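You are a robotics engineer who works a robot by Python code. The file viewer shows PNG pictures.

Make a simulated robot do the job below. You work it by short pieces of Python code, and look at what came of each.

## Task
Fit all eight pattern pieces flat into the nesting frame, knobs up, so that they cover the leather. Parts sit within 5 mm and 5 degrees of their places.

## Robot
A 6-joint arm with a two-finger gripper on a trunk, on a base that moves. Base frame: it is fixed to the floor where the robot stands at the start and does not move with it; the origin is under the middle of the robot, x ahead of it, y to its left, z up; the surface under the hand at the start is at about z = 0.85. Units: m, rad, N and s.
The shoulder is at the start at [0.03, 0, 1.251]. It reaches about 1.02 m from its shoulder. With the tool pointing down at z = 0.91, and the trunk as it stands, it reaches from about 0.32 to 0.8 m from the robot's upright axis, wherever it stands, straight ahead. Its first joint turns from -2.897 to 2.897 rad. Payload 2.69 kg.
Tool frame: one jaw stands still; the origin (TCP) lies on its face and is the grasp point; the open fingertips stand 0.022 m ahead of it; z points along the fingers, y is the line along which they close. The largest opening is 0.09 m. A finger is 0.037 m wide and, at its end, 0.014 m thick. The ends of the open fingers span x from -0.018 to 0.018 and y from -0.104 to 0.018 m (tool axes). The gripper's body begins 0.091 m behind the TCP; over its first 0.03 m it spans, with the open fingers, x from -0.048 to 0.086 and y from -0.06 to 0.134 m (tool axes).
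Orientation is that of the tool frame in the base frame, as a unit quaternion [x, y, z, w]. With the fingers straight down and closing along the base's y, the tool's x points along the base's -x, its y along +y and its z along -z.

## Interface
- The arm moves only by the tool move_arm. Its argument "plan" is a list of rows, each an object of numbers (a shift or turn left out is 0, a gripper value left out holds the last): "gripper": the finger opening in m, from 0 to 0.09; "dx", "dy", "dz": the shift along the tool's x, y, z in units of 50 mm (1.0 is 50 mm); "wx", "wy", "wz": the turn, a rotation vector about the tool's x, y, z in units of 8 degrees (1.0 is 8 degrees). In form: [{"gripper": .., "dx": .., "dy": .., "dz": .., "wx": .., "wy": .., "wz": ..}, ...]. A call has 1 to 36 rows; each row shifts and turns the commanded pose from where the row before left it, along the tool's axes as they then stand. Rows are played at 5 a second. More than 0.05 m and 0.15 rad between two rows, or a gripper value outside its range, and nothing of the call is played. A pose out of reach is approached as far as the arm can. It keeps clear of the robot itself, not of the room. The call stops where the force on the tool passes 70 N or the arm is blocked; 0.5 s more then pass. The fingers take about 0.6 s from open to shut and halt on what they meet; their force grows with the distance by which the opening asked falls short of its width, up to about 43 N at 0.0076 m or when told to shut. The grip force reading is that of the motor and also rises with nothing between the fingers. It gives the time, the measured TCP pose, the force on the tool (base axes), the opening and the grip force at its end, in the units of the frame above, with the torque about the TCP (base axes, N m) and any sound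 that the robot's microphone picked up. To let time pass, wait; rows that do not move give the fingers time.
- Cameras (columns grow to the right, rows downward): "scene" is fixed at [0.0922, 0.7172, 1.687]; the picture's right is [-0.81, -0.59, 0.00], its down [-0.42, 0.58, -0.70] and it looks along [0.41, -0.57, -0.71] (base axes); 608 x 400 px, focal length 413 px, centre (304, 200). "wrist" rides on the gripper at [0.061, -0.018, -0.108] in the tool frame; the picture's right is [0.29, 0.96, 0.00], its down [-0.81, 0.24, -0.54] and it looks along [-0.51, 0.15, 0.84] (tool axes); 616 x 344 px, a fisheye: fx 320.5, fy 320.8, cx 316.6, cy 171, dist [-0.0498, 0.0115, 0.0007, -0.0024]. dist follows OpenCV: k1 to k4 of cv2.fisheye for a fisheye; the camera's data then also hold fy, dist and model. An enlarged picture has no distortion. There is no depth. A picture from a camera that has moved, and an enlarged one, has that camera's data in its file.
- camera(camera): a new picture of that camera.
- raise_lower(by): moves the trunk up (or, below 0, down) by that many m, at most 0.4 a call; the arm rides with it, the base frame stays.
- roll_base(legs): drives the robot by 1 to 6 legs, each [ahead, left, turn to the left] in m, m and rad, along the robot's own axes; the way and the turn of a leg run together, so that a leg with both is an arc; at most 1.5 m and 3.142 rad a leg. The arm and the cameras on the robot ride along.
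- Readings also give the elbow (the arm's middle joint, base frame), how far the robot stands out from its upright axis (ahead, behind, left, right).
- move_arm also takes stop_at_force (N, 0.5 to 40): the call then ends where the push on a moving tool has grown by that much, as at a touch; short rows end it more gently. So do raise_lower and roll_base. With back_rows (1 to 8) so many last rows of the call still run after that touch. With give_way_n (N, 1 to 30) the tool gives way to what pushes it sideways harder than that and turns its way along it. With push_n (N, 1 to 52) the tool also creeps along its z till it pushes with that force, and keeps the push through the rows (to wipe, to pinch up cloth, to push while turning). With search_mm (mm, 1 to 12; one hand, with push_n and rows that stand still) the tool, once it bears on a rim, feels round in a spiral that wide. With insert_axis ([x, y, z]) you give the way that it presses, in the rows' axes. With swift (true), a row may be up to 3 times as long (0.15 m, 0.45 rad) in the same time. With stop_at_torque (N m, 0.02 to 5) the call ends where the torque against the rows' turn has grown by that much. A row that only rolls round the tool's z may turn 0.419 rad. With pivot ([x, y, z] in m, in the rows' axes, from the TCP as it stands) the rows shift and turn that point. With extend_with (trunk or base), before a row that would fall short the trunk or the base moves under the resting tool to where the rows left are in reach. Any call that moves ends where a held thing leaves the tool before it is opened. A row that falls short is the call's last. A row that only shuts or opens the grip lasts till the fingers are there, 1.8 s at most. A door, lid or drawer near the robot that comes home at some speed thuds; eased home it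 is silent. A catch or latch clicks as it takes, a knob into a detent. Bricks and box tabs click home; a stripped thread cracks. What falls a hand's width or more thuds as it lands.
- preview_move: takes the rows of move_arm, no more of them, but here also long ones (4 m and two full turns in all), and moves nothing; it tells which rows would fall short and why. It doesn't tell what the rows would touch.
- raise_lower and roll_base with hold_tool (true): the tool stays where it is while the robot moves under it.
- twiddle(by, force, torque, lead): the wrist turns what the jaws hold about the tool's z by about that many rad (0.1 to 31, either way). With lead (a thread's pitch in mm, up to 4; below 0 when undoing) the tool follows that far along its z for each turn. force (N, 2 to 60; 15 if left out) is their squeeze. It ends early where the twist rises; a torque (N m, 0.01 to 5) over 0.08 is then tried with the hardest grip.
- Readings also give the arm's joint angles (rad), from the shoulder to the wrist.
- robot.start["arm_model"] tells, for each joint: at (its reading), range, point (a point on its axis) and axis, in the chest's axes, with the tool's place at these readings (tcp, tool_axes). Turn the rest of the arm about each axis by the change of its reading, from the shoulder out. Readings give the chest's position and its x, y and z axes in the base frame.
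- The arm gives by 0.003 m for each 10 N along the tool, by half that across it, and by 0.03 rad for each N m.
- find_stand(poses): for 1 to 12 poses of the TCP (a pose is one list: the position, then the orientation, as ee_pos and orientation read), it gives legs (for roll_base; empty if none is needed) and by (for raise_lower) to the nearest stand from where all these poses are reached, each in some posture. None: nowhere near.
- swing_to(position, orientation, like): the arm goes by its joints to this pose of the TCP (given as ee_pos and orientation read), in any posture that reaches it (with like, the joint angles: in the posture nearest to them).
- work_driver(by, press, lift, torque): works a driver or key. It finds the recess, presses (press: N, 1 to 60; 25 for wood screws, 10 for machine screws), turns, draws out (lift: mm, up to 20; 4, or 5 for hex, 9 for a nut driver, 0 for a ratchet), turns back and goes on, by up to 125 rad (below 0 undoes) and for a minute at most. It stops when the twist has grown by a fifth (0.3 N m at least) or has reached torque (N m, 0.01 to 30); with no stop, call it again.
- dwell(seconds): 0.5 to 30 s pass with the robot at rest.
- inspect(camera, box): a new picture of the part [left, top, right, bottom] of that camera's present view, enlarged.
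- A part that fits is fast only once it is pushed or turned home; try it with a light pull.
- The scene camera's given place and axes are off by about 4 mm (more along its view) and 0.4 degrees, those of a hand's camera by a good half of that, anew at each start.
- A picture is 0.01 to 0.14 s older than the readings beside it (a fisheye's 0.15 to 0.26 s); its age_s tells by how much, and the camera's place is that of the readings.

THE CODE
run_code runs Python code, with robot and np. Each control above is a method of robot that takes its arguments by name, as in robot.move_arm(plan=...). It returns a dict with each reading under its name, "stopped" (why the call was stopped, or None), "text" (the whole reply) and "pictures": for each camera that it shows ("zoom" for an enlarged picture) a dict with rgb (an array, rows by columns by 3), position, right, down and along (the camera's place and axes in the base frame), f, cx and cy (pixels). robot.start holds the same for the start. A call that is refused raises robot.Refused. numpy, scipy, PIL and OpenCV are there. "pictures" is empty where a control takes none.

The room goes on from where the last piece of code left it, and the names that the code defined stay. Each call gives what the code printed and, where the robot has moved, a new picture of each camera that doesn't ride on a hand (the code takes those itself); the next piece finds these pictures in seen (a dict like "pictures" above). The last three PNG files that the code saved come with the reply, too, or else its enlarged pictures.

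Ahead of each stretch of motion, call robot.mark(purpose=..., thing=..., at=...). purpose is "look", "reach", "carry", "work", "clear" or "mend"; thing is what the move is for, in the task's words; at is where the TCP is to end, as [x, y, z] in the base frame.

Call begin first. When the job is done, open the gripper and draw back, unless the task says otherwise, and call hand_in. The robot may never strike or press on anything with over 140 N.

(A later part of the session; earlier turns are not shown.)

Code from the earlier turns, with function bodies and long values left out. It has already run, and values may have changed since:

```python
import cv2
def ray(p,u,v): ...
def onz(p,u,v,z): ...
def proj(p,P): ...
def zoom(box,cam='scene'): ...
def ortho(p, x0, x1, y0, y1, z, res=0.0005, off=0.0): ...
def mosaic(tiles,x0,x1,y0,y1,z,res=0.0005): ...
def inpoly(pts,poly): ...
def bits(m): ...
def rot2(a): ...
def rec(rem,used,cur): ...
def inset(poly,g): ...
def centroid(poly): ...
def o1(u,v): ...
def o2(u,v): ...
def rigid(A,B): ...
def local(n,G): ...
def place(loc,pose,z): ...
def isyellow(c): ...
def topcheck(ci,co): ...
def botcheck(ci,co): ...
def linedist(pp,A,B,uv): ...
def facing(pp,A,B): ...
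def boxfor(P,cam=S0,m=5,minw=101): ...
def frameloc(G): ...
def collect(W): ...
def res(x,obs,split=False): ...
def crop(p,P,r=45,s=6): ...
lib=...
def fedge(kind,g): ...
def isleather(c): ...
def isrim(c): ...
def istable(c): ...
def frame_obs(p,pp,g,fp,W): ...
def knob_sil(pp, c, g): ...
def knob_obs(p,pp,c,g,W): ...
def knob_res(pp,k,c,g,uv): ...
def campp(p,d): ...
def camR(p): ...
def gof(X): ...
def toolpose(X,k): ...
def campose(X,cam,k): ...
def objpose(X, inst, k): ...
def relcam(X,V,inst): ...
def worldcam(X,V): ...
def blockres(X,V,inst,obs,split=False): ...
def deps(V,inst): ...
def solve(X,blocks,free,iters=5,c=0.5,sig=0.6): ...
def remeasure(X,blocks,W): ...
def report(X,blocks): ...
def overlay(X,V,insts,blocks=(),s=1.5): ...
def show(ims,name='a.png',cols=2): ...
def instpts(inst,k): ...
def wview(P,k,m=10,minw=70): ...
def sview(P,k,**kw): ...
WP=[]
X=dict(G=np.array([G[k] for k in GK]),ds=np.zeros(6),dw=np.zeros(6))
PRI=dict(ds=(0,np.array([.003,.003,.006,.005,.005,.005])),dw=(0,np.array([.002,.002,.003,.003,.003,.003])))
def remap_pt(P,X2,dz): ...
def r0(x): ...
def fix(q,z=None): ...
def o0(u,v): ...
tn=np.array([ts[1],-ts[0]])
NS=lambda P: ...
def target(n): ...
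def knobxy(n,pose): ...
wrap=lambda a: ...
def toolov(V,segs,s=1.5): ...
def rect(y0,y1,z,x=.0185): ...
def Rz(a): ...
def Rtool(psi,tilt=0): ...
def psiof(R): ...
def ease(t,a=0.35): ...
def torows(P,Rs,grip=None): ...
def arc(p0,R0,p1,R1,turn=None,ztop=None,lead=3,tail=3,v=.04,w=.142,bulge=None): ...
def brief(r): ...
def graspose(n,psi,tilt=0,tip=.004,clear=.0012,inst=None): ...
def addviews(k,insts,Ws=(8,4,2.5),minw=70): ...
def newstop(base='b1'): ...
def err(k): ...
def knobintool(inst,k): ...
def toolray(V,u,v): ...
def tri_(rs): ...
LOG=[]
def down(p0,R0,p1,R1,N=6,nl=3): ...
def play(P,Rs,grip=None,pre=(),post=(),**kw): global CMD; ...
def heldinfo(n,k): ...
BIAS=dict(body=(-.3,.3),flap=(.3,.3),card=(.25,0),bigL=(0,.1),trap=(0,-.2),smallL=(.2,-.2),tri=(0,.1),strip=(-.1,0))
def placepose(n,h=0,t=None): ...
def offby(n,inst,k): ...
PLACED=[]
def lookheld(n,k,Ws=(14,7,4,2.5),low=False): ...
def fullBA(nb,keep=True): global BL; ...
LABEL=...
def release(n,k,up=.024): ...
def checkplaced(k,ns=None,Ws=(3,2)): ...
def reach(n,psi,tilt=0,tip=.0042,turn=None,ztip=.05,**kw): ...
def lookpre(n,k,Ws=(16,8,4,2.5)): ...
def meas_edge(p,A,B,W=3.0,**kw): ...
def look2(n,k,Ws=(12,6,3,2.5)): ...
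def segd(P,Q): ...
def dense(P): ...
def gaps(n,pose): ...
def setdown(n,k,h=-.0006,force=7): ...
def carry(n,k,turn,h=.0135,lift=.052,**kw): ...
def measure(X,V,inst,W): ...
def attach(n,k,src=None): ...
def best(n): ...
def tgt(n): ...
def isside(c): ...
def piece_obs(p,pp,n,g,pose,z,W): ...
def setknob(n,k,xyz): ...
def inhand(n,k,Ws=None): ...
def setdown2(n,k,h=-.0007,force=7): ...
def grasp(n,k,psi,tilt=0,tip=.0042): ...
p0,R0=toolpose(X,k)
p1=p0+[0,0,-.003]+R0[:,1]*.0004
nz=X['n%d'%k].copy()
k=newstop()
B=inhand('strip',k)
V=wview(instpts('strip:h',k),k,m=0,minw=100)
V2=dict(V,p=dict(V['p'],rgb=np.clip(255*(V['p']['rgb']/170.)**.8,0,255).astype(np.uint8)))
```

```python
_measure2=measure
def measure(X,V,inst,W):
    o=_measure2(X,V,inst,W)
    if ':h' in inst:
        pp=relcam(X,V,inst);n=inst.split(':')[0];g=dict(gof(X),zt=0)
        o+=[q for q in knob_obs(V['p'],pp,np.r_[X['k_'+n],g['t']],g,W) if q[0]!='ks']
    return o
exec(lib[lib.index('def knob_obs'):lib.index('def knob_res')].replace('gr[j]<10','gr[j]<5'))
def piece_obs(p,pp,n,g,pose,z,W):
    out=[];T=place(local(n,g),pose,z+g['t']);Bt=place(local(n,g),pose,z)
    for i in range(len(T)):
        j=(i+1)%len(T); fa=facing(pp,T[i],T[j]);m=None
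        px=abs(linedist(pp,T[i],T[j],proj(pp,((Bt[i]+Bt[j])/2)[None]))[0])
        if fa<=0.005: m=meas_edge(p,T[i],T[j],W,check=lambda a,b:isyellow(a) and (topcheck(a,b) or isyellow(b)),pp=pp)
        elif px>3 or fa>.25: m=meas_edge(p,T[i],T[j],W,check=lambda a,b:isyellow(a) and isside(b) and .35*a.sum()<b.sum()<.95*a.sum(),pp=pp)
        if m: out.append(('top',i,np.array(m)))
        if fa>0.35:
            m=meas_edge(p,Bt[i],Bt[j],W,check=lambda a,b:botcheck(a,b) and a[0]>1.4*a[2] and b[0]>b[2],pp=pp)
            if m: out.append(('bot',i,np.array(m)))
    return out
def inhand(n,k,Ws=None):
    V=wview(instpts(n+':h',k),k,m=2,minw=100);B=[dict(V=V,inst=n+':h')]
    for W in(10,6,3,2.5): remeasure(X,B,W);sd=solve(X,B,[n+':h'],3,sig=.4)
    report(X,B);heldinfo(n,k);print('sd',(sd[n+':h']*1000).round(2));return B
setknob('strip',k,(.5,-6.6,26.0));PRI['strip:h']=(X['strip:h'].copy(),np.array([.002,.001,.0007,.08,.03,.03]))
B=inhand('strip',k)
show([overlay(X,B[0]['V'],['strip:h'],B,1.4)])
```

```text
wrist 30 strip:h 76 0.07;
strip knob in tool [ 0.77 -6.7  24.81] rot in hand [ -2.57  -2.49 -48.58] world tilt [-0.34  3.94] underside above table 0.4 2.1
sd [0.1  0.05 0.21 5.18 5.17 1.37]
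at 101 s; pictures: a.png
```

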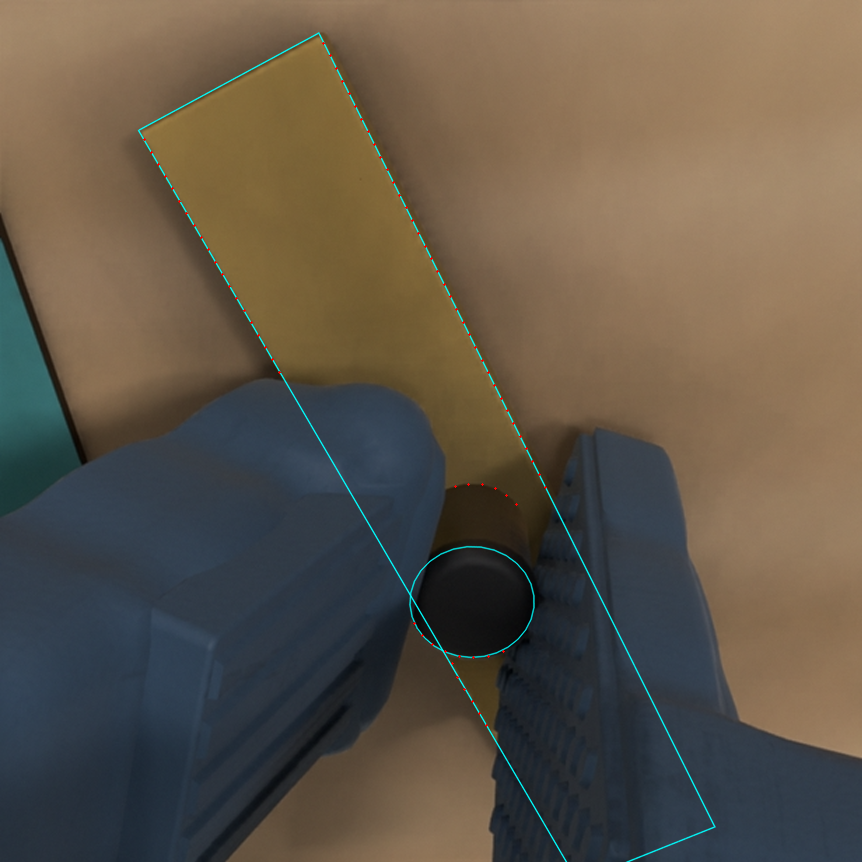

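```python
keep=X['strip:h'].copy();X['strip:h'][3:5]=0
carry('strip',k,-16,h=.022,lift=.07,bulge=np.r_[tn*.10,0],v=.041)
X['strip:h']=keep;PRI['strip:h']=(keep.copy(),np.array([.001,.001,.0015,.05,.05,.03]))
k=newstop();nb=look2('strip',k,Ws=(24,12,6,3,2.5))
```

```text
{'stopped': None, 't': 108.8, 'ee_pos': [0.6074, 0.562, 0.906], 'ft_force': [0.2, -0.2, -0.3], 'finger_gap': 0.0113, 'gripper_force': 25.1, 'joint angles': [-0.819, 1.011, 0.0, 1.534, 0.0, 0.595, 1.801], 'chest position': [0.163, 0.1186, 1.2508]} ['mean force: [0.01, -0.01, -0.05]']
  wrist 31 strip:h 71 0.05;
strip knob in tool [ 0.33 -6.61 25.37] rot in hand [ -2.63  -2.26 -48.7 ] world tilt [0.98 3.33] underside above table 25.5 26.8
sd [0.11 0.05 0.24 5.66 5.59 1.57]
  wrist 31 frame:t 16 0.07;
by wrist: noise [-0.71  0.19  0.05  0.11  0.13  0.9 ] strip:h off its place (frame axes, mm) [1.67 0.75] deg 0.09
strip knob in tool [ 0.33 -6.61 25.37] rot in hand [ -2.63  -2.26 -48.7 ] world tilt [0.98 3.33] underside above table 25.5 26.8
  scene 31 strip:h 10 2.18;  wrist 31 strip:h 71 0.05;
with scene: noise [-0.49  0.12  0.19  0.07  0.14  0.97] strip:h off its place (frame axes, mm) [1.68 0.99] deg 0.08
strip knob in tool [ 0.31 -6.61 25.4 ] rot in hand [ -2.67  -2.22 -48.71] world tilt [1.04 3.32] underside above table 25.5 27.0
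pose-cmd mm [ 0.19 -1.17 -1.07] mrad [0.2 1.1 2.6]
at 109 s; pictures: scene, a.png
```

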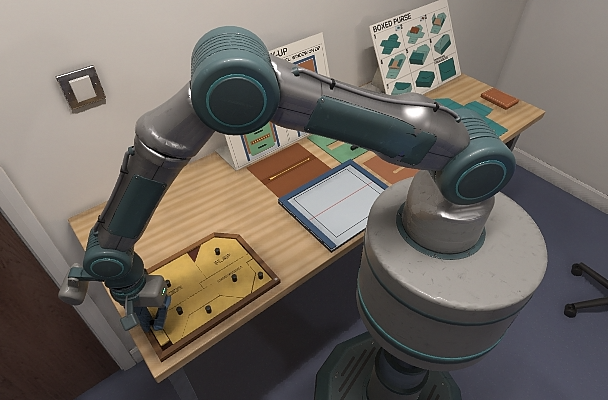

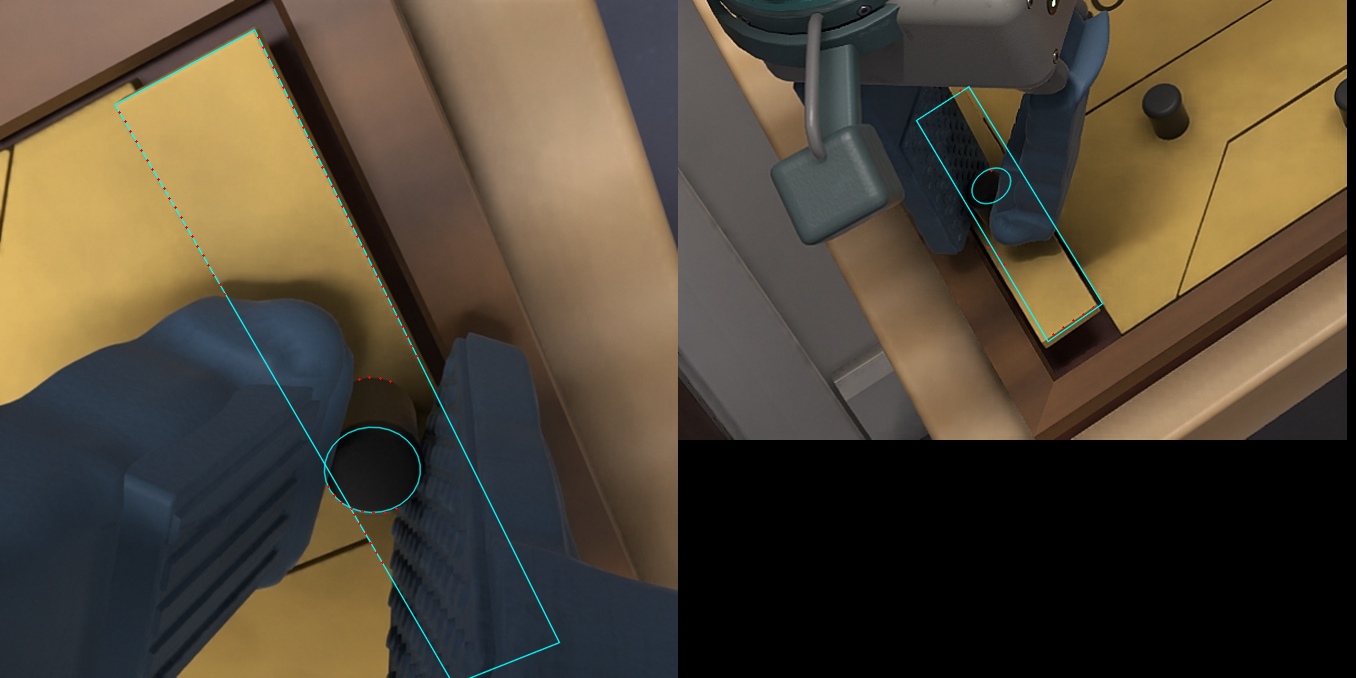

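```python
def isrim(c): return 0.5*c[0]<c[1]<0.84*c[0] and c[2]<0.95*c[1] and c[0]<200
def statics(n,k):
    nb=[];Vs=[]
    for box in([130,20,500,330],[0,0,300,300],[316,0,616,300]):
        U=dict(cam='wrist',k=k,p=zoom(box,'wrist'));Vs.append(U);nb.append(dict(V=U,inst='frame:t'))
        nb+=[dict(V=U,inst=m+':f') for m in PLACED]
    for W in(14,8,4,2.5):
        remeasure(X,nb,W)
        for B in nb:
            if ':f' in B['inst']: B['obs']=[o for o in B['obs'] if o[0][0]=='k']
            if sum(len(o[2]) for o in B['obs'])<10: B['obs']=[]
        sd=solve(X,nb,['n%d'%k],3)
    nb=[B for B in nb if B['obs']];report(X,nb);print('sd',(sd['n%d'%k]*1000).round(2));return nb,Vs
def look3(n,k):
    hb=inhand(n,k);nb,Vs=statics(n,k);nk='n%d'%k
    print('by wrist: noise',(X[nk]*1000).round(2),end=' ');offby(n,n+':h',k)
    sb=[dict(V=sview(instpts(n+':h',k),k),inst=n+':h')]
    for W in(5,3,2.5):
        remeasure(X,sb,W);sb[0]['obs']=[o for o in sb[0]['obs'] if o[0]=='top'];solve(X,sb+hb+nb,[nk,n+':h'],3,sig=.4)
    report(X,sb+hb);print('with scene: noise',(X[nk]*1000).round(2),end=' ');offby(n,n+':h',k);heldinfo(n,k);err(k)
    show([overlay(X,U,[n+':h'],hb+sb,1.1) for U in(hb[0]['V'],sb[0]['V'])]+[overlay(X,U,['frame:t'],nb,1.1) for U in Vs[:2]])
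look3('strip',k)
```

```text
wrist 31 strip:h 71 0.04;
strip knob in tool [ 0.36 -6.62 25.32] rot in hand [ -2.6   -2.37 -48.68] world tilt [0.9 3.4] underside above table 25.8 26.9
sd [0.11 0.05 0.24 5.6  5.57 1.53]
  wrist 31 frame:t 49 0.09;  wrist 31 body:f 28 0.1;  wrist 31 flap:f 23 0.13;  wrist 31 trap:f 14 0.1;  wrist 31 frame:t 19 0.14;  wrist 31 body:f 28 0.17;  wrist 31 flap:f 24 0.35;  wrist 31 trap:f 28 0.15;  wrist 31 smallL:f 28 0.14;  wrist 31 frame:t 19 0.08;  wrist 31 body:f 28 0.17;  wrist 31 flap:f 24 0.34;
sd [0.09 0.12 0.16 0.7  0.83 0.59]
by wrist: noise [-0.22  2.61 -0.17  0.5  -2.1   2.33] strip:h off its place (frame axes, mm) [-0.84  0.66] deg 0.18
  scene 31 strip:h 16 1.74;  wrist 31 strip:h 71 0.05;
with scene: noise [-0.26  2.56 -0.2   0.59 -2.47  2.59] strip:h off its place (frame axes, mm) [-0.76  0.66] deg 0.18
strip knob in tool [ 0.33 -6.61 25.37] rot in hand [ -2.67  -2.35 -48.69] world tilt [0.81 3.4 ] underside above table 25.2 26.5
pose-cmd mm [ 0.41  1.26 -1.46] mrad [ 0.7 -1.5  4.2]
at 109 s; pictures: a.png
```

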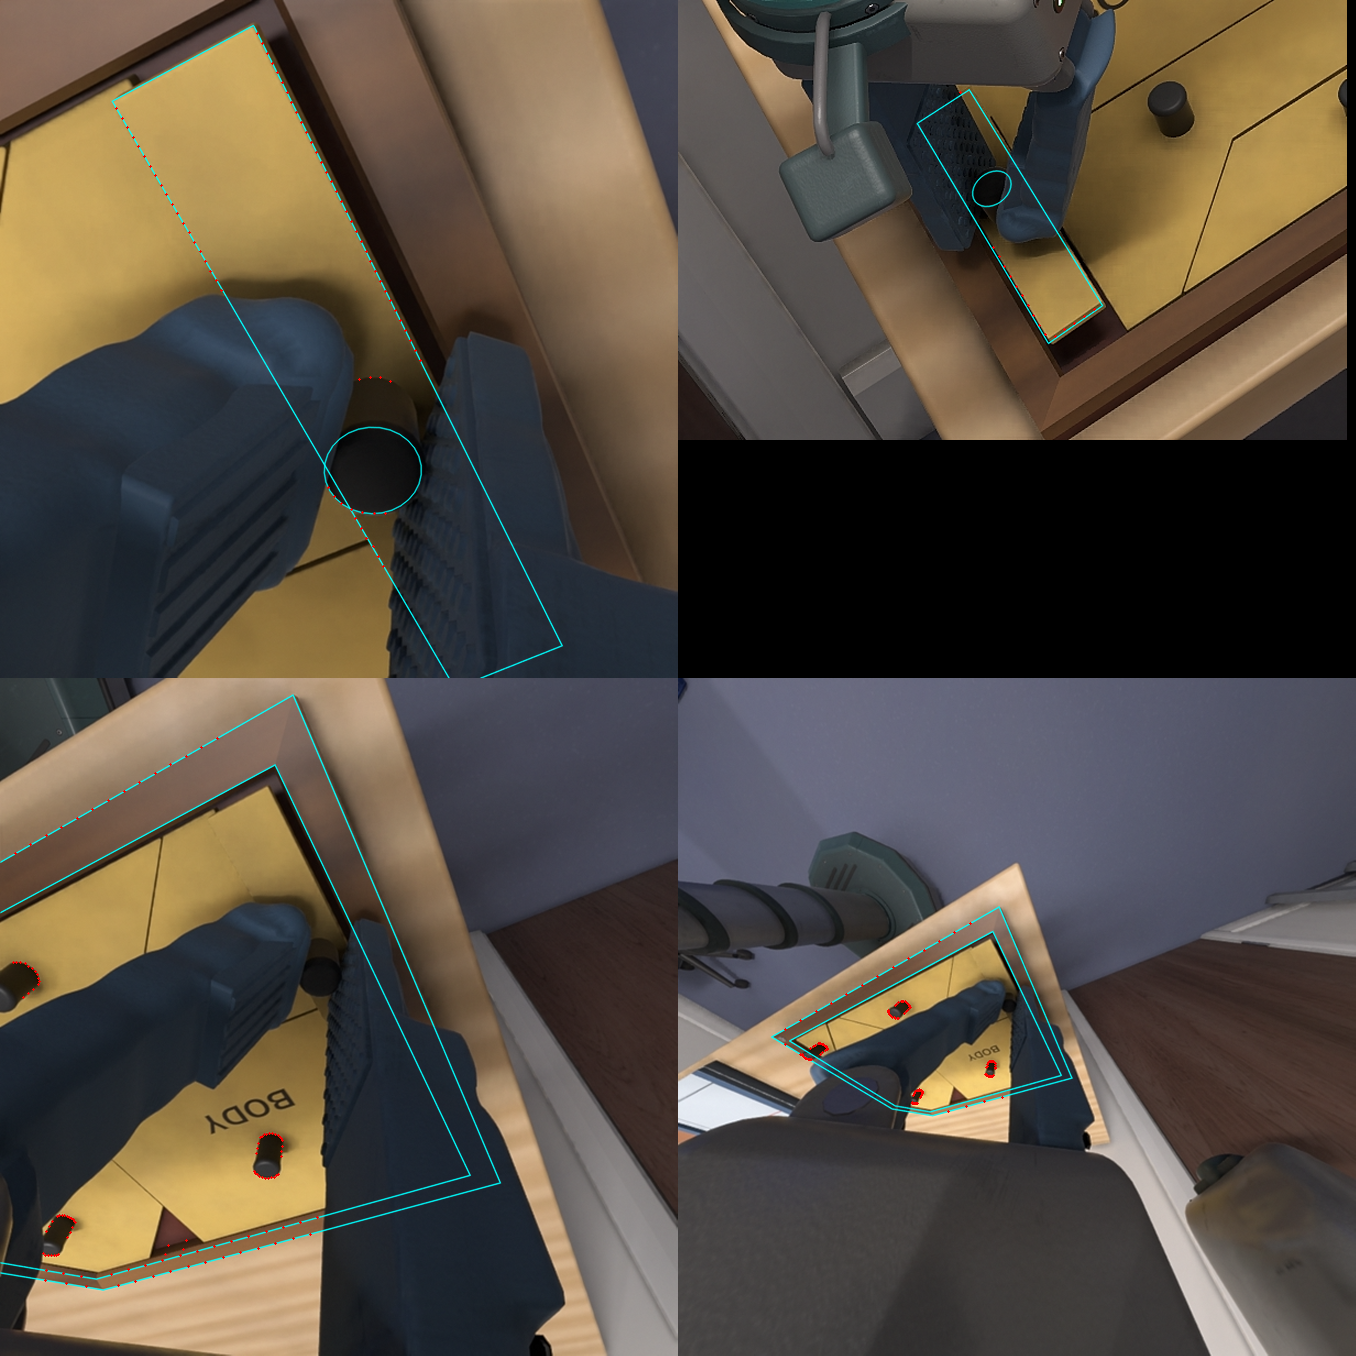

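```python
n='strip';hb=inhand(n,k);nb,Vs=statics(n,k);nk='n%d'%k
sb=[dict(V=sview(instpts(n+':h',k),k),inst=n+':h')]
for W in(5,3,2.5):
    remeasure(X,sb+hb,W);sb[0]['obs']=[o for o in sb[0]['obs'] if o[0]=='top']
    hb[0]['obs']=[o for o in hb[0]['obs'] if o[0]!='top' or o[1]==1]
    solve(X,sb+hb+nb,[nk,n+':h'],4,c=3,sig=.4)
for B in sb+hb: print([(o[0],o[1],len(r),np.median(r).round(2)) for o,r in zip(B['obs'],blockres(X,B['V'],B['inst'],B['obs'],True))])
offby(n,n+':h',k);heldinfo(n,k)
a=overlay(X,hb[0]['V'],['strip:h'],hb,3)[40:700,250:1000];b=overlay(X,sb[0]['V'],['strip:h'],sb,6)[1260:1920,1700:2450]
a0=cv2.resize(hb[0]['V']['p']['rgb'],None,fx=3,fy=3,interpolation=cv2.INTER_CUBIC)[40:700,250:1000];b0=cv2.resize(sb[0]['V']['p']['rgb'],None,fx=6,fy=6,interpolation=cv2.INTER_CUBIC)[1260:1920,1700:2450]
show([a,b,a0,b0])
```

```text
wrist 31 strip:h 73 0.05;
strip knob in tool [ 0.31 -6.6  25.43] rot in hand [ -2.69  -2.22 -48.72] world tilt [0.91 3.3 ] underside above table 25.2 26.4
sd [0.11 0.05 0.23 5.5  5.29 1.52]
  wrist 31 frame:t 49 0.09;  wrist 31 body:f 28 0.1;  wrist 31 flap:f 23 0.14;  wrist 31 trap:f 14 0.11;  wrist 31 frame:t 19 0.15;  wrist 31 body:f 28 0.18;  wrist 31 flap:f 23 0.3;  wrist 31 trap:f 28 0.14;  wrist 31 smallL:f 28 0.14;  wrist 31 frame:t 19 0.07;  wrist 31 body:f 28 0.17;  wrist 31 flap:f 24 0.34;
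sd [0.09 0.12 0.16 0.7  0.83 0.59]
[('top', 0, 5, np.float64(-0.88)), ('top', 2, 1, np.float64(1.9)), ('top', 3, 10, np.float64(-0.53))]
[('top', 1, 25, np.float64(-0.16)), ('kb', 0, 5, np.float64(0.78)), ('kt', 0, 7, np.float64(-0.06))]
strip:h off its place (frame axes, mm) [-0.04  1.12] deg -0.25
strip knob in tool [-0.38 -6.55 26.9 ] rot in hand [ -4.57  -1.15 -49.22] world tilt [3.08 3.34] underside above table 22.2 27.2
at 109 s; pictures: a.png
```

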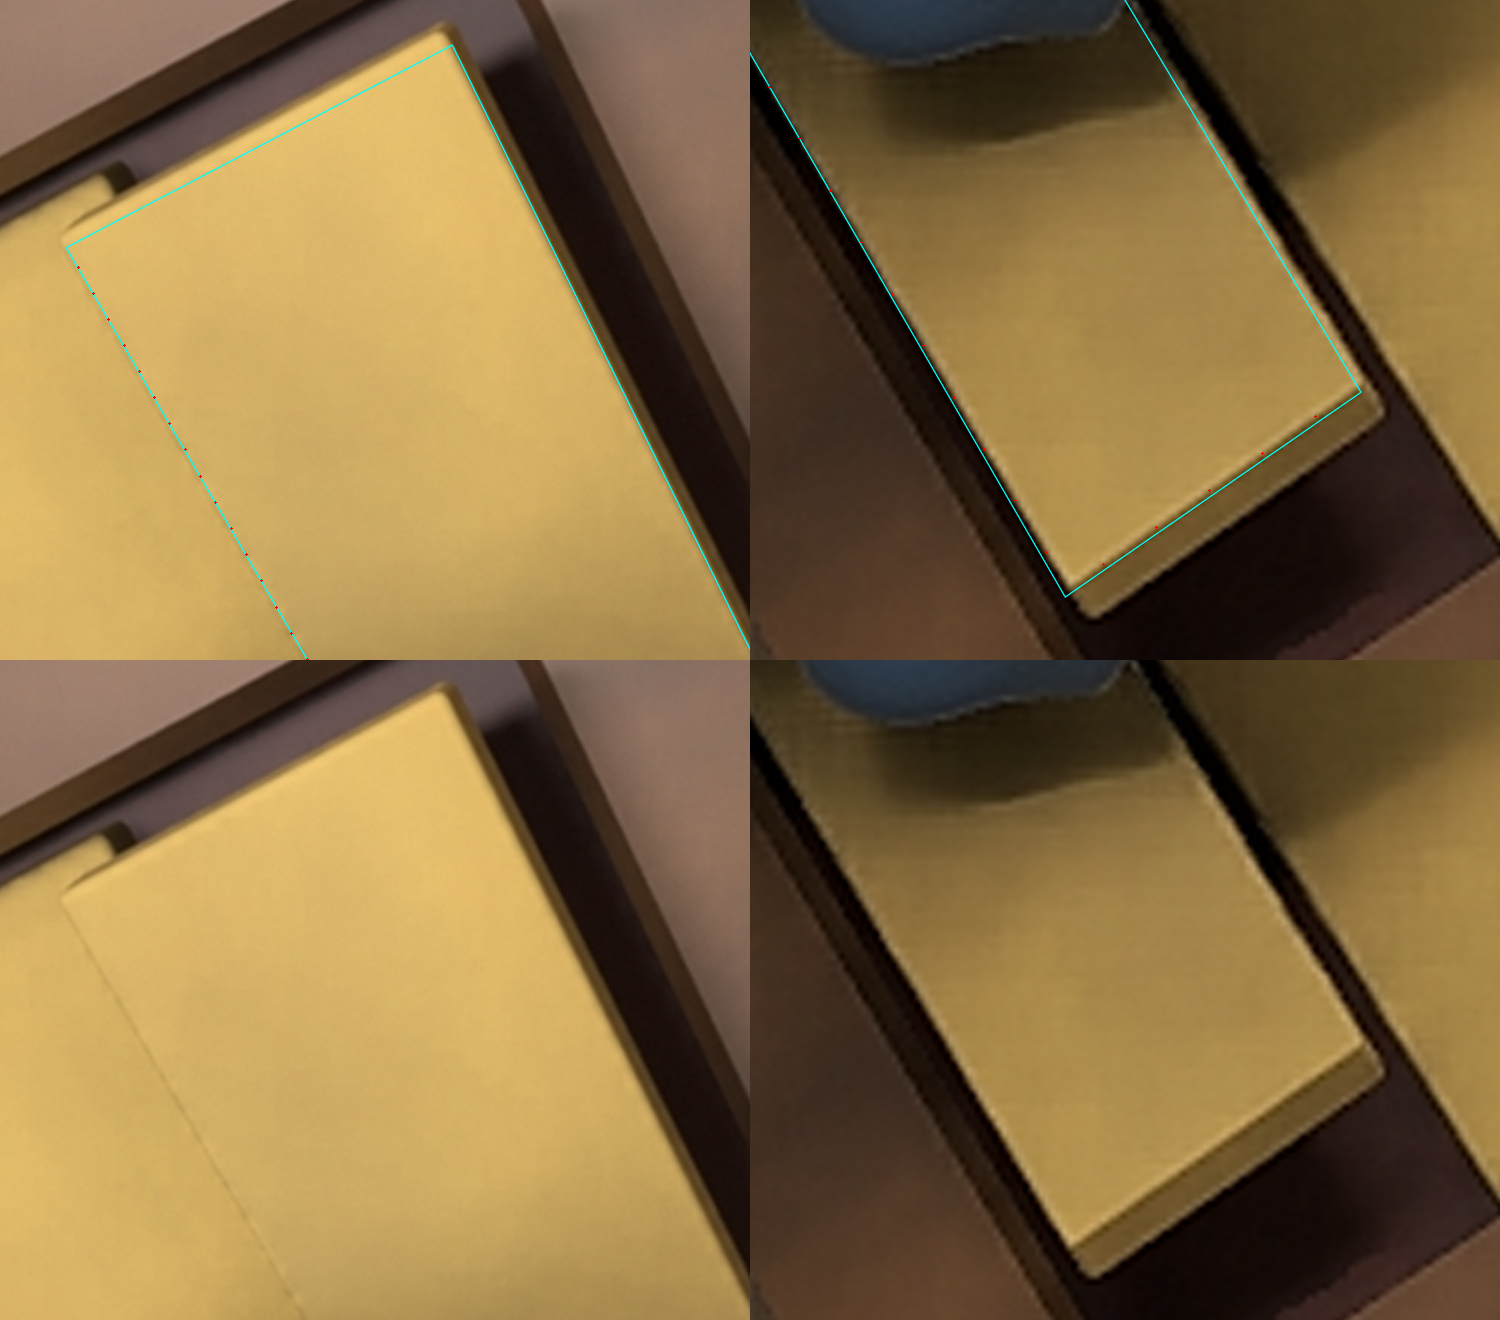

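```python
wv,sv=hb[0]['V'],sb[0]['V']
wq=[(np.array(q)+[250,40])/3 for q in[(440,30),(63,240)]];sq=[(np.array(q)+[1700,1260])/6 for q in[(322,585),(612,382)]]
tp,tR=toolpose(X,k);g=gof(X);T=place(local(n,g),target(n),g['zt']+g['t'])
for i in range(2):
    Pq,e=tri_([toolray(wv,*wq[i]),toolray(sv,*sq[i])]);Wd=tp+tR@Pq/1000-T[i];print((Rz(-X['frame:t'][2])@Wd*1000).round(2),e)
X['strip:h'][3:]=np.radians([-2.6,-2.4,-48.7]);setknob(n,k,(.3,-6.6,25.3))
for W in(5,3,2.5):
    remeasure(X,sb+hb,W);sb[0]['obs']=[o for o in sb[0]['obs'] if o[0]=='top' and o[1]!=2]
    hb[0]['obs']=[o for o in hb[0]['obs'] if not(o[0]=='top' and o[1]==0)]+[('top',0,np.linspace(wq[0],wq[1],10))]
    solve(X,sb+hb+nb,[nk,n+':h'],4,c=3,sig=.4)
for B in sb+hb: print([(o[0],o[1],len(r),np.median(r).round(2)) for o,r in zip(B['obs'],blockres(X,B['V'],B['inst'],B['obs'],True))])
offby(n,n+':h',k);heldinfo(n,k);show([np.zeros((8,8,3),np.uint8)])
```

```text
[-0.42  0.68 27.4 ] [np.float64(0.36), np.float64(0.36)]
[-0.69  1.09 28.05] [np.float64(0.35), np.float64(0.35)]
[('top', 0, 5, np.float64(-1.47)), ('top', 3, 10, np.float64(-0.65))]
[('top', 1, 26, np.float64(-0.26)), ('top', 3, 34, np.float64(-0.0)), ('kb', 0, 4, np.float64(0.32)), ('kt', 0, 7, np.float64(-0.2)), ('top', 0, 10, np.float64(0.14))]
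strip:h off its place (frame axes, mm) [-0.29  0.7 ] deg -0.04
strip knob in tool [ 0.19 -6.64 25.81] rot in hand [ -3.45  -1.29 -48.99] world tilt [2.09 2.81] underside above table 24.2 27.5
at 109 s; pictures: a.png
```

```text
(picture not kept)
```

```python
BIAS['strip']=(.55,.05,0.)
setdown2('strip',k,h=-.0003,force=6)
k=newstop();look3('strip',k)
```

```text
{'stopped': None, 't': 110.5, 'ee_pos': [0.6064, 0.5628, 0.8869], 'ft_force': [1.5, -0.4, 3.7], 'finger_gap': 0.0113, 'gripper_force': 25.0, 'joint angles': [-0.82, 1.045, 0.0, 1.525, -0.002, 0.567, 1.808], 'chest position': [0.163, 0.1185, 1.2508]} ['mean force: [0.8, 0.41, 2.55]']
  wrist 32 strip:h 39 0.03;
strip knob in tool [ 1.18 -6.68 23.51] rot in hand [ -2.68  -3.26 -48.42] world tilt [0.45 4.09] underside above table 8.1 10.5
sd [ 0.39  0.13  0.99 14.76 14.03  5.52]
  wrist 32 frame:t 51 0.11;  wrist 32 body:f 28 0.11;  wrist 32 flap:f 20 0.18;  wrist 32 frame:t 21 0.15;  wrist 32 body:f 28 0.18;  wrist 32 flap:f 21 0.33;  wrist 32 trap:f 21 0.12;  wrist 32 smallL:f 24 0.13;  wrist 32 frame:t 16 0.08;  wrist 32 body:f 28 0.17;  wrist 32 flap:f 20 0.24;
sd [0.07 0.13 0.15 0.63 0.78 0.64]
by wrist: noise [ 0.43  0.36 -0.62  0.51 -3.32 -0.86] strip:h off its place (frame axes, mm) [-0.08 -0.69] deg -0.12
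  scene 32 strip:h 0 ;  wrist 32 strip:h 39 0.03;
with scene: noise [ 0.42  0.36 -0.66  0.46 -3.69 -0.88] strip:h off its place (frame axes, mm) [-0.07 -0.69] deg -0.12
strip knob in tool [ 1.18 -6.68 23.52] rot in hand [ -2.67  -3.26 -48.42] world tilt [0.24 4.06] underside above table 7.3 10.0
pose-cmd mm [-0.15  0.06  0.74] mrad [ -1.1  -2.4 -10.9]
at 111 s; pictures: scene, a.png
```

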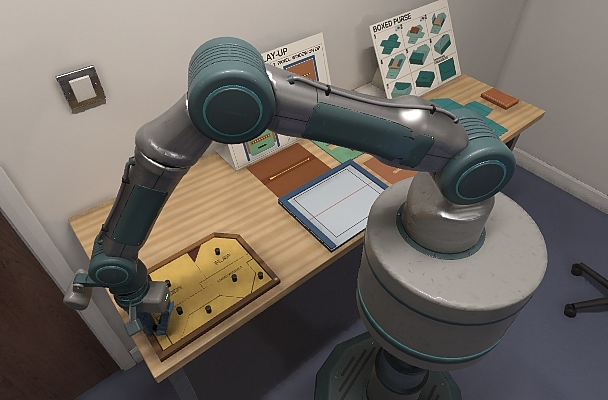

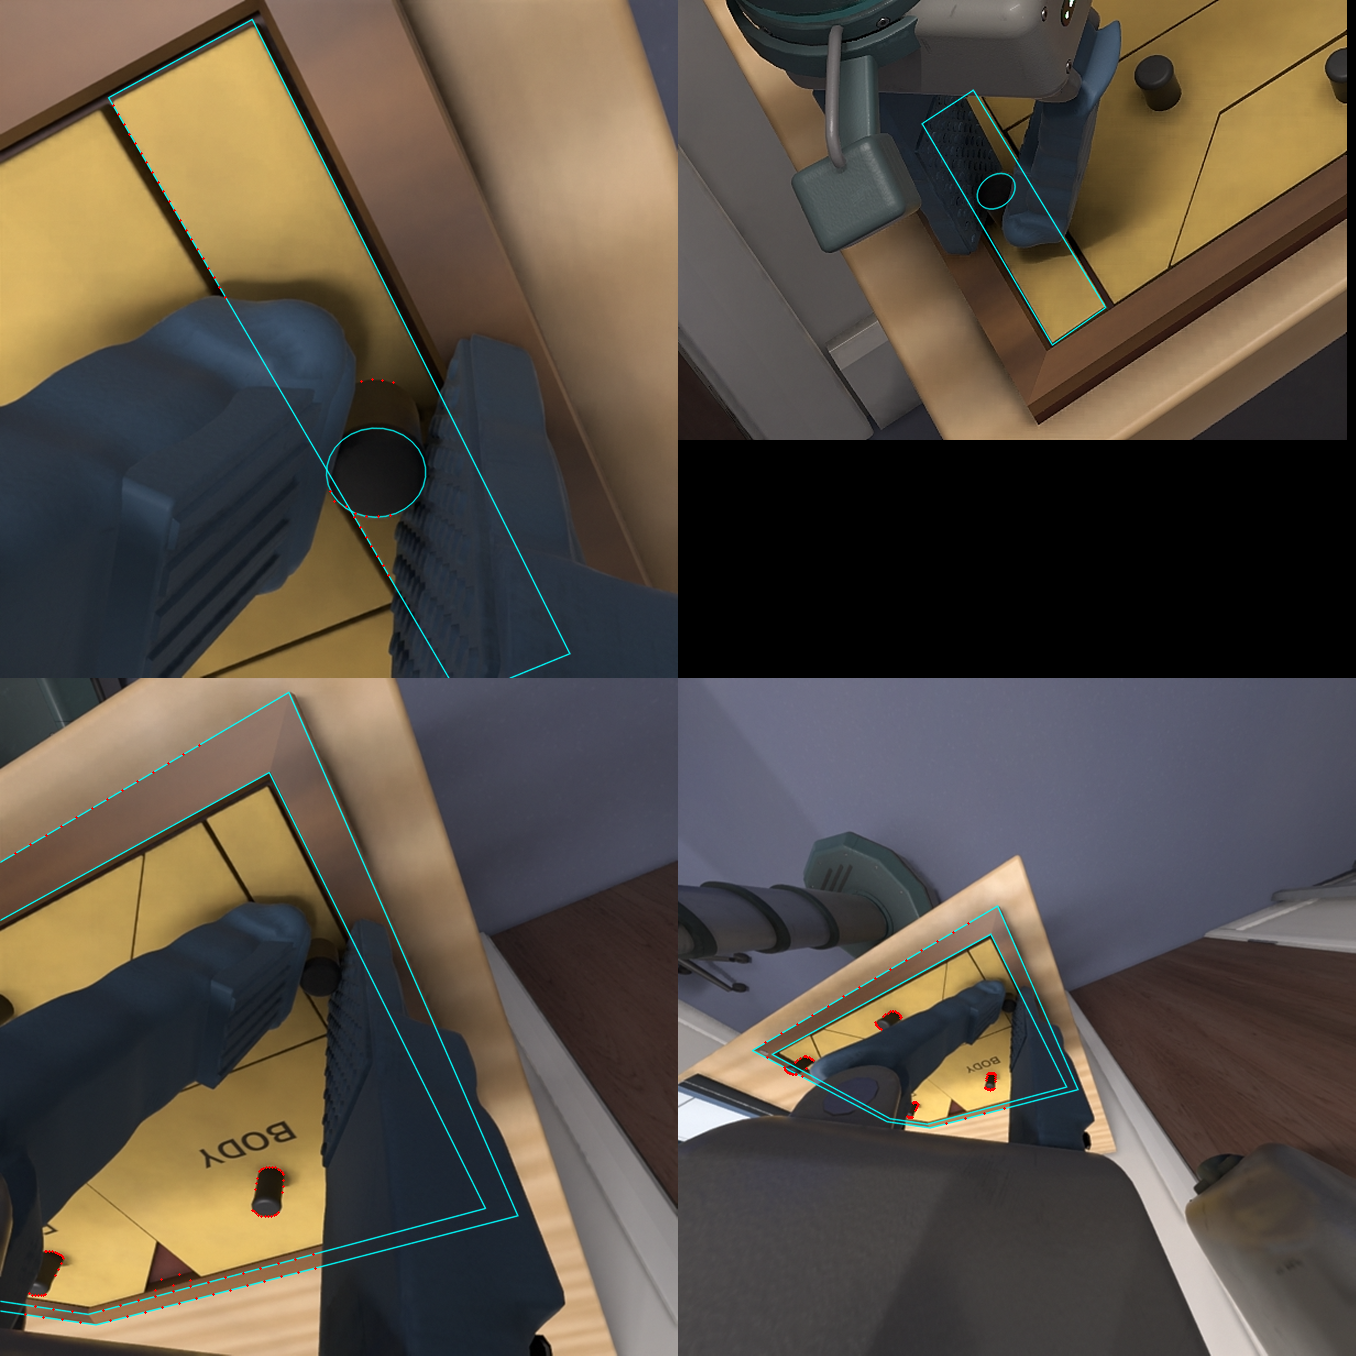

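```python
release('strip',k)
reach('tri',5,tip=.0038,ztip=.08,v=.04)
k=newstop();nb,ims=lookpre('tri',k,Ws=(24,12,6,3,2.5))
ims+=checkplaced(k,['strip']);ims.append(sview(instpts('strip:f',k),k)['p']['rgb']);ims.append(WP[k]['rgb']);show(ims)
```

```text
{'stopped': None, 't': 112.2, 'ee_pos': [0.6087, 0.563, 0.9083], 'ft_force': [0.1, -0.3, -0.8], 'finger_gap': 0.0239, 'gripper_force': 0.0, 'joint angles': [-0.819, 1.007, 0.0, 1.531, 0.0, 0.602, 1.806], 'chest position': [0.1629, 0.1186, 1.2507]} []
{'stopped': None, 't': 119.7, 'ee_pos': [0.5387, -0.5367, 0.9066], 'ft_force': [-0.1, 0.5, -1.4], 'finger_gap': 0.0239, 'gripper_force': 0.0, 'joint angles': [1.079, 1.293, 0.0, 0.866, -0.003, 0.979, -1.164], 'chest position': [0.1628, 0.1109, 1.25]} []
  wrist 33 tri:t 70 0.19;  wrist 33 tri:t 23 0.09;  wrist 33 tri:t 27 0.12;
noise [ 2.23 -0.75 -0.9   0.26  0.16  0.9 ] knob in tool [ 5.96 -5.46 53.55]
pose-cmd mm [ 6.29 -1.3   1.74] mrad [1.5 3.7 0.1]
28 0.08 strip:f off its place (frame axes, mm) [ 0.07 -0.24] deg -0.1
at 120 s; pictures: scene, a.png
```

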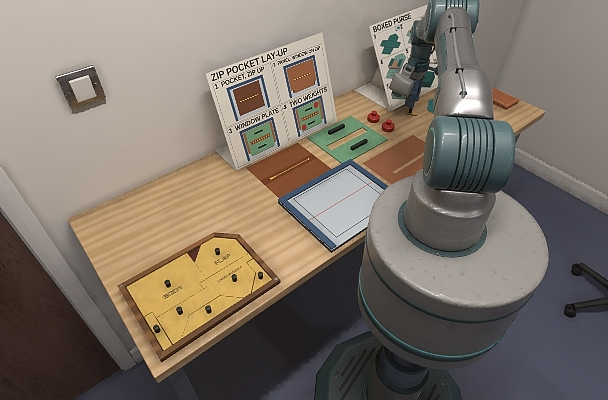

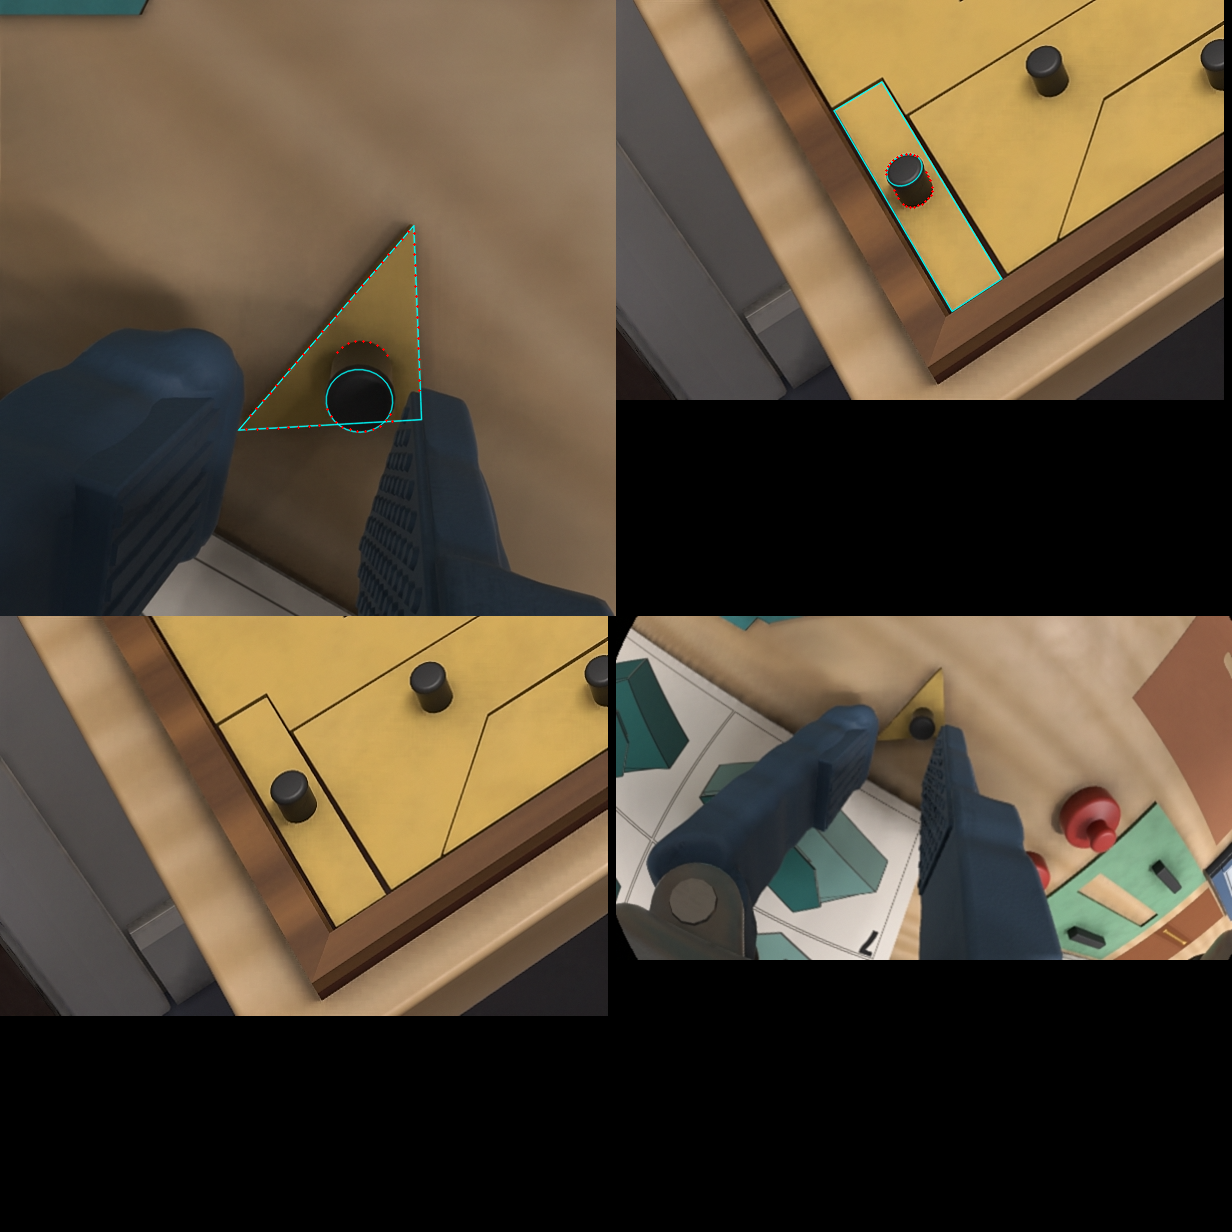

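```python
k=grasp('tri',k,5,tip=.0038)
PRI['tri:h']=(X['tri:h'].copy(),np.array([.002,.001,.001,.04,.03,.04]))
B=inhand('tri',k)
V=B[0]['V'];V2=dict(V,p=dict(V['p'],rgb=np.clip(255*(V['p']['rgb']/170.)**.8,0,255).astype(np.uint8)))
show([cv2.resize(V2['p']['rgb'],None,fx=1.3,fy=1.3,interpolation=cv2.INTER_CUBIC),overlay(X,V,['tri:h'],B,1.3)])
```

```text
{'stopped': None, 't': 121.4, 'ee_pos': [0.5303, -0.5344, 0.8811], 'ft_force': [-0.6, -0.6, 1.3], 'finger_gap': 0.0105, 'gripper_force': 17.6, 'joint angles': [1.086, 1.326, 0.0, 0.876, -0.002, 0.93, -1.173], 'chest position': [0.1627, 0.111, 1.2501]} []
  wrist 34 tri:h 26 0.04;
tri knob in tool [-0.26 -6.31 26.43] rot in hand [  0.44   0.03 -70.23] world tilt [ 0.07 -0.27] underside above table -0.1 0.1
sd [ 0.5   0.26  0.97 38.49 29.58  6.27]
at 121 s; pictures: scene, a.png
```

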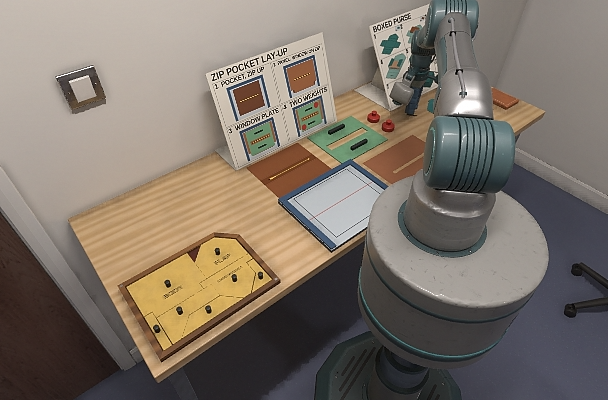

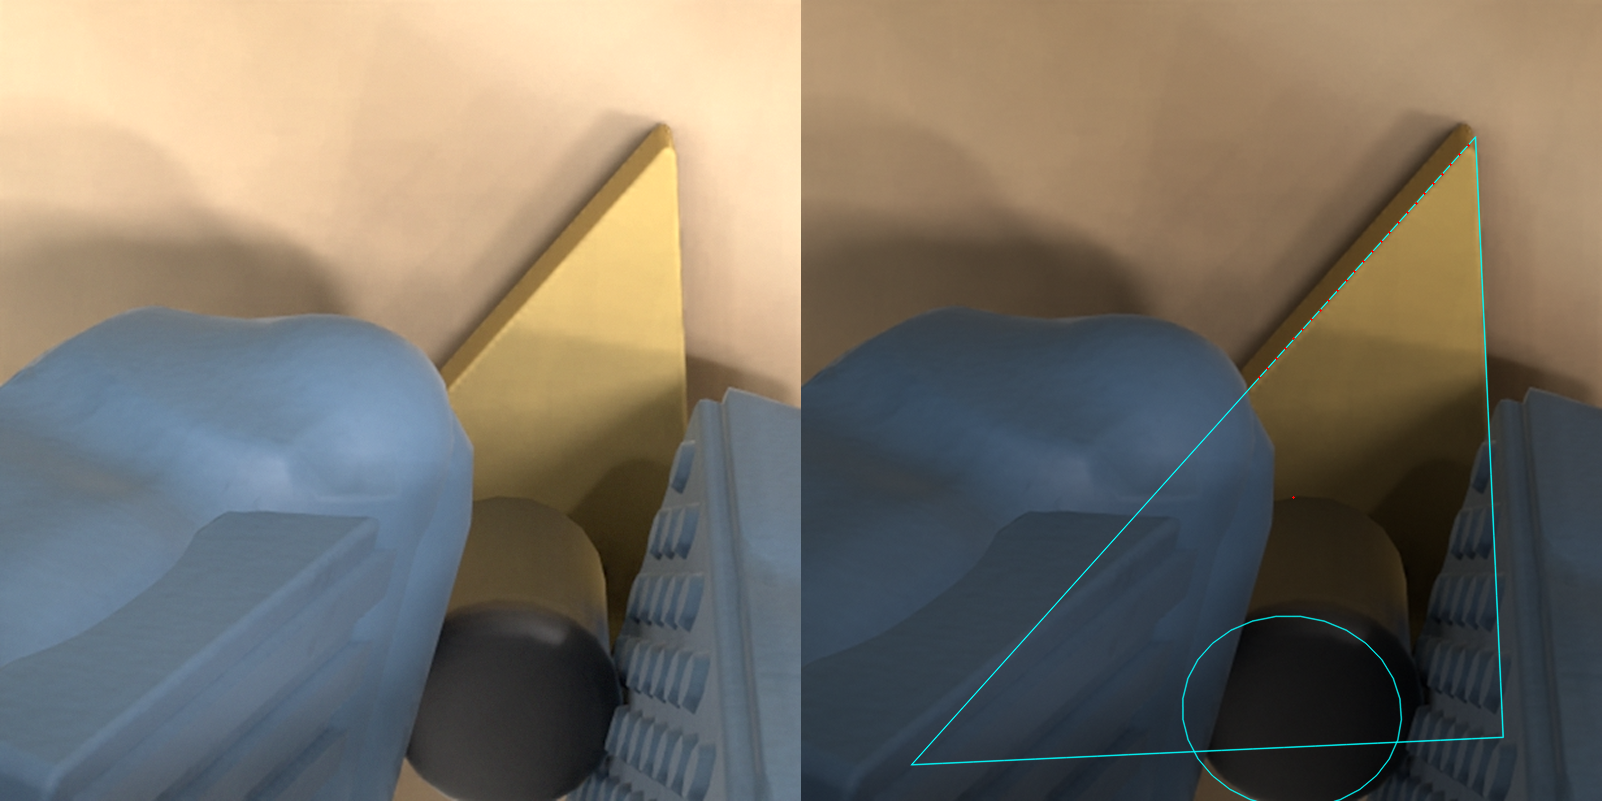

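```python
keep=X['tri:h'].copy();X['tri:h'][3:5]=0
carry('tri',k,-40,h=.02,lift=.078,v=.041)
X['tri:h']=keep
def inhand(n,k,Ws=None):
    V=wview(instpts(n+':h',k),k,m=15,minw=170);B=[dict(V=V,inst=n+':h')]
    for W in(10,6,3,2.5): remeasure(X,B,W);sd=solve(X,B,[n+':h'],3,sig=.4)
    report(X,B);heldinfo(n,k);print('sd',(sd[n+':h']*1000).round(2));return B
k=newstop();look3('tri',k)
```

```text
{'stopped': None, 't': 128.7, 'ee_pos': [0.6918, 0.373, 0.9041], 'ft_force': [0.3, 0.4, 0.4], 'finger_gap': 0.0105, 'gripper_force': 16.6, 'joint angles': [-0.476, 0.941, 0.0, 1.717, -0.012, 0.48, 1.087], 'chest position': [0.1649, 0.1181, 1.2506]} ['mean force: [-0.24, 0.08, -0.09]']
  wrist 35 tri:h 40 0.09;
tri knob in tool [-0.3  -6.35 26.55] rot in hand [ -2.29  -0.38 -70.28] world tilt [0.81 2.28] underside above table 23.1 24.7
sd [0.08 0.08 0.19 9.87 7.01 2.3 ]
  wrist 35 frame:t 38 0.07;  wrist 35 body:f 23 0.14;  wrist 35 flap:f 28 0.09;  wrist 35 frame:t 82 0.06;  wrist 35 body:f 28 0.08;  wrist 35 flap:f 28 0.06;  wrist 35 card:f 28 0.04;  wrist 35 bigL:f 28 0.03;  wrist 35 smallL:f 11 0.11;  wrist 35 strip:f 18 0.18;  wrist 35 frame:t 88 0.08;  wrist 35 body:f 27 0.04;  wrist 35 flap:f 28 0.08;  wrist 35 card:f 20 0.13;  wrist 35 bigL:f 27 0.08;  wrist 35 strip:f 18 0.19;
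sd [0.06 0.07 0.06 0.41 0.54 0.31]
by wrist: noise [-0.05  1.48  0.13  0.58  1.41 -0.37] tri:h off its place (frame axes, mm) [ 0.83 -3.27] deg 0.19
  scene 35 tri:h 3 0.58;  wrist 35 tri:h 40 0.08;
with scene: noise [-0.04  1.49  0.13  0.56  1.49 -0.34] tri:h off its place (frame axes, mm) [ 0.82 -3.27] deg 0.19
tri knob in tool [-0.3  -6.35 26.54] rot in hand [ -2.31  -0.36 -70.28] world tilt [0.93 2.26] underside above table 23.2 24.8
pose-cmd mm [-3.84  0.24 -2.06] mrad [-2.6 -1.4  3.6]
at 129 s; pictures: scene, a.png
```

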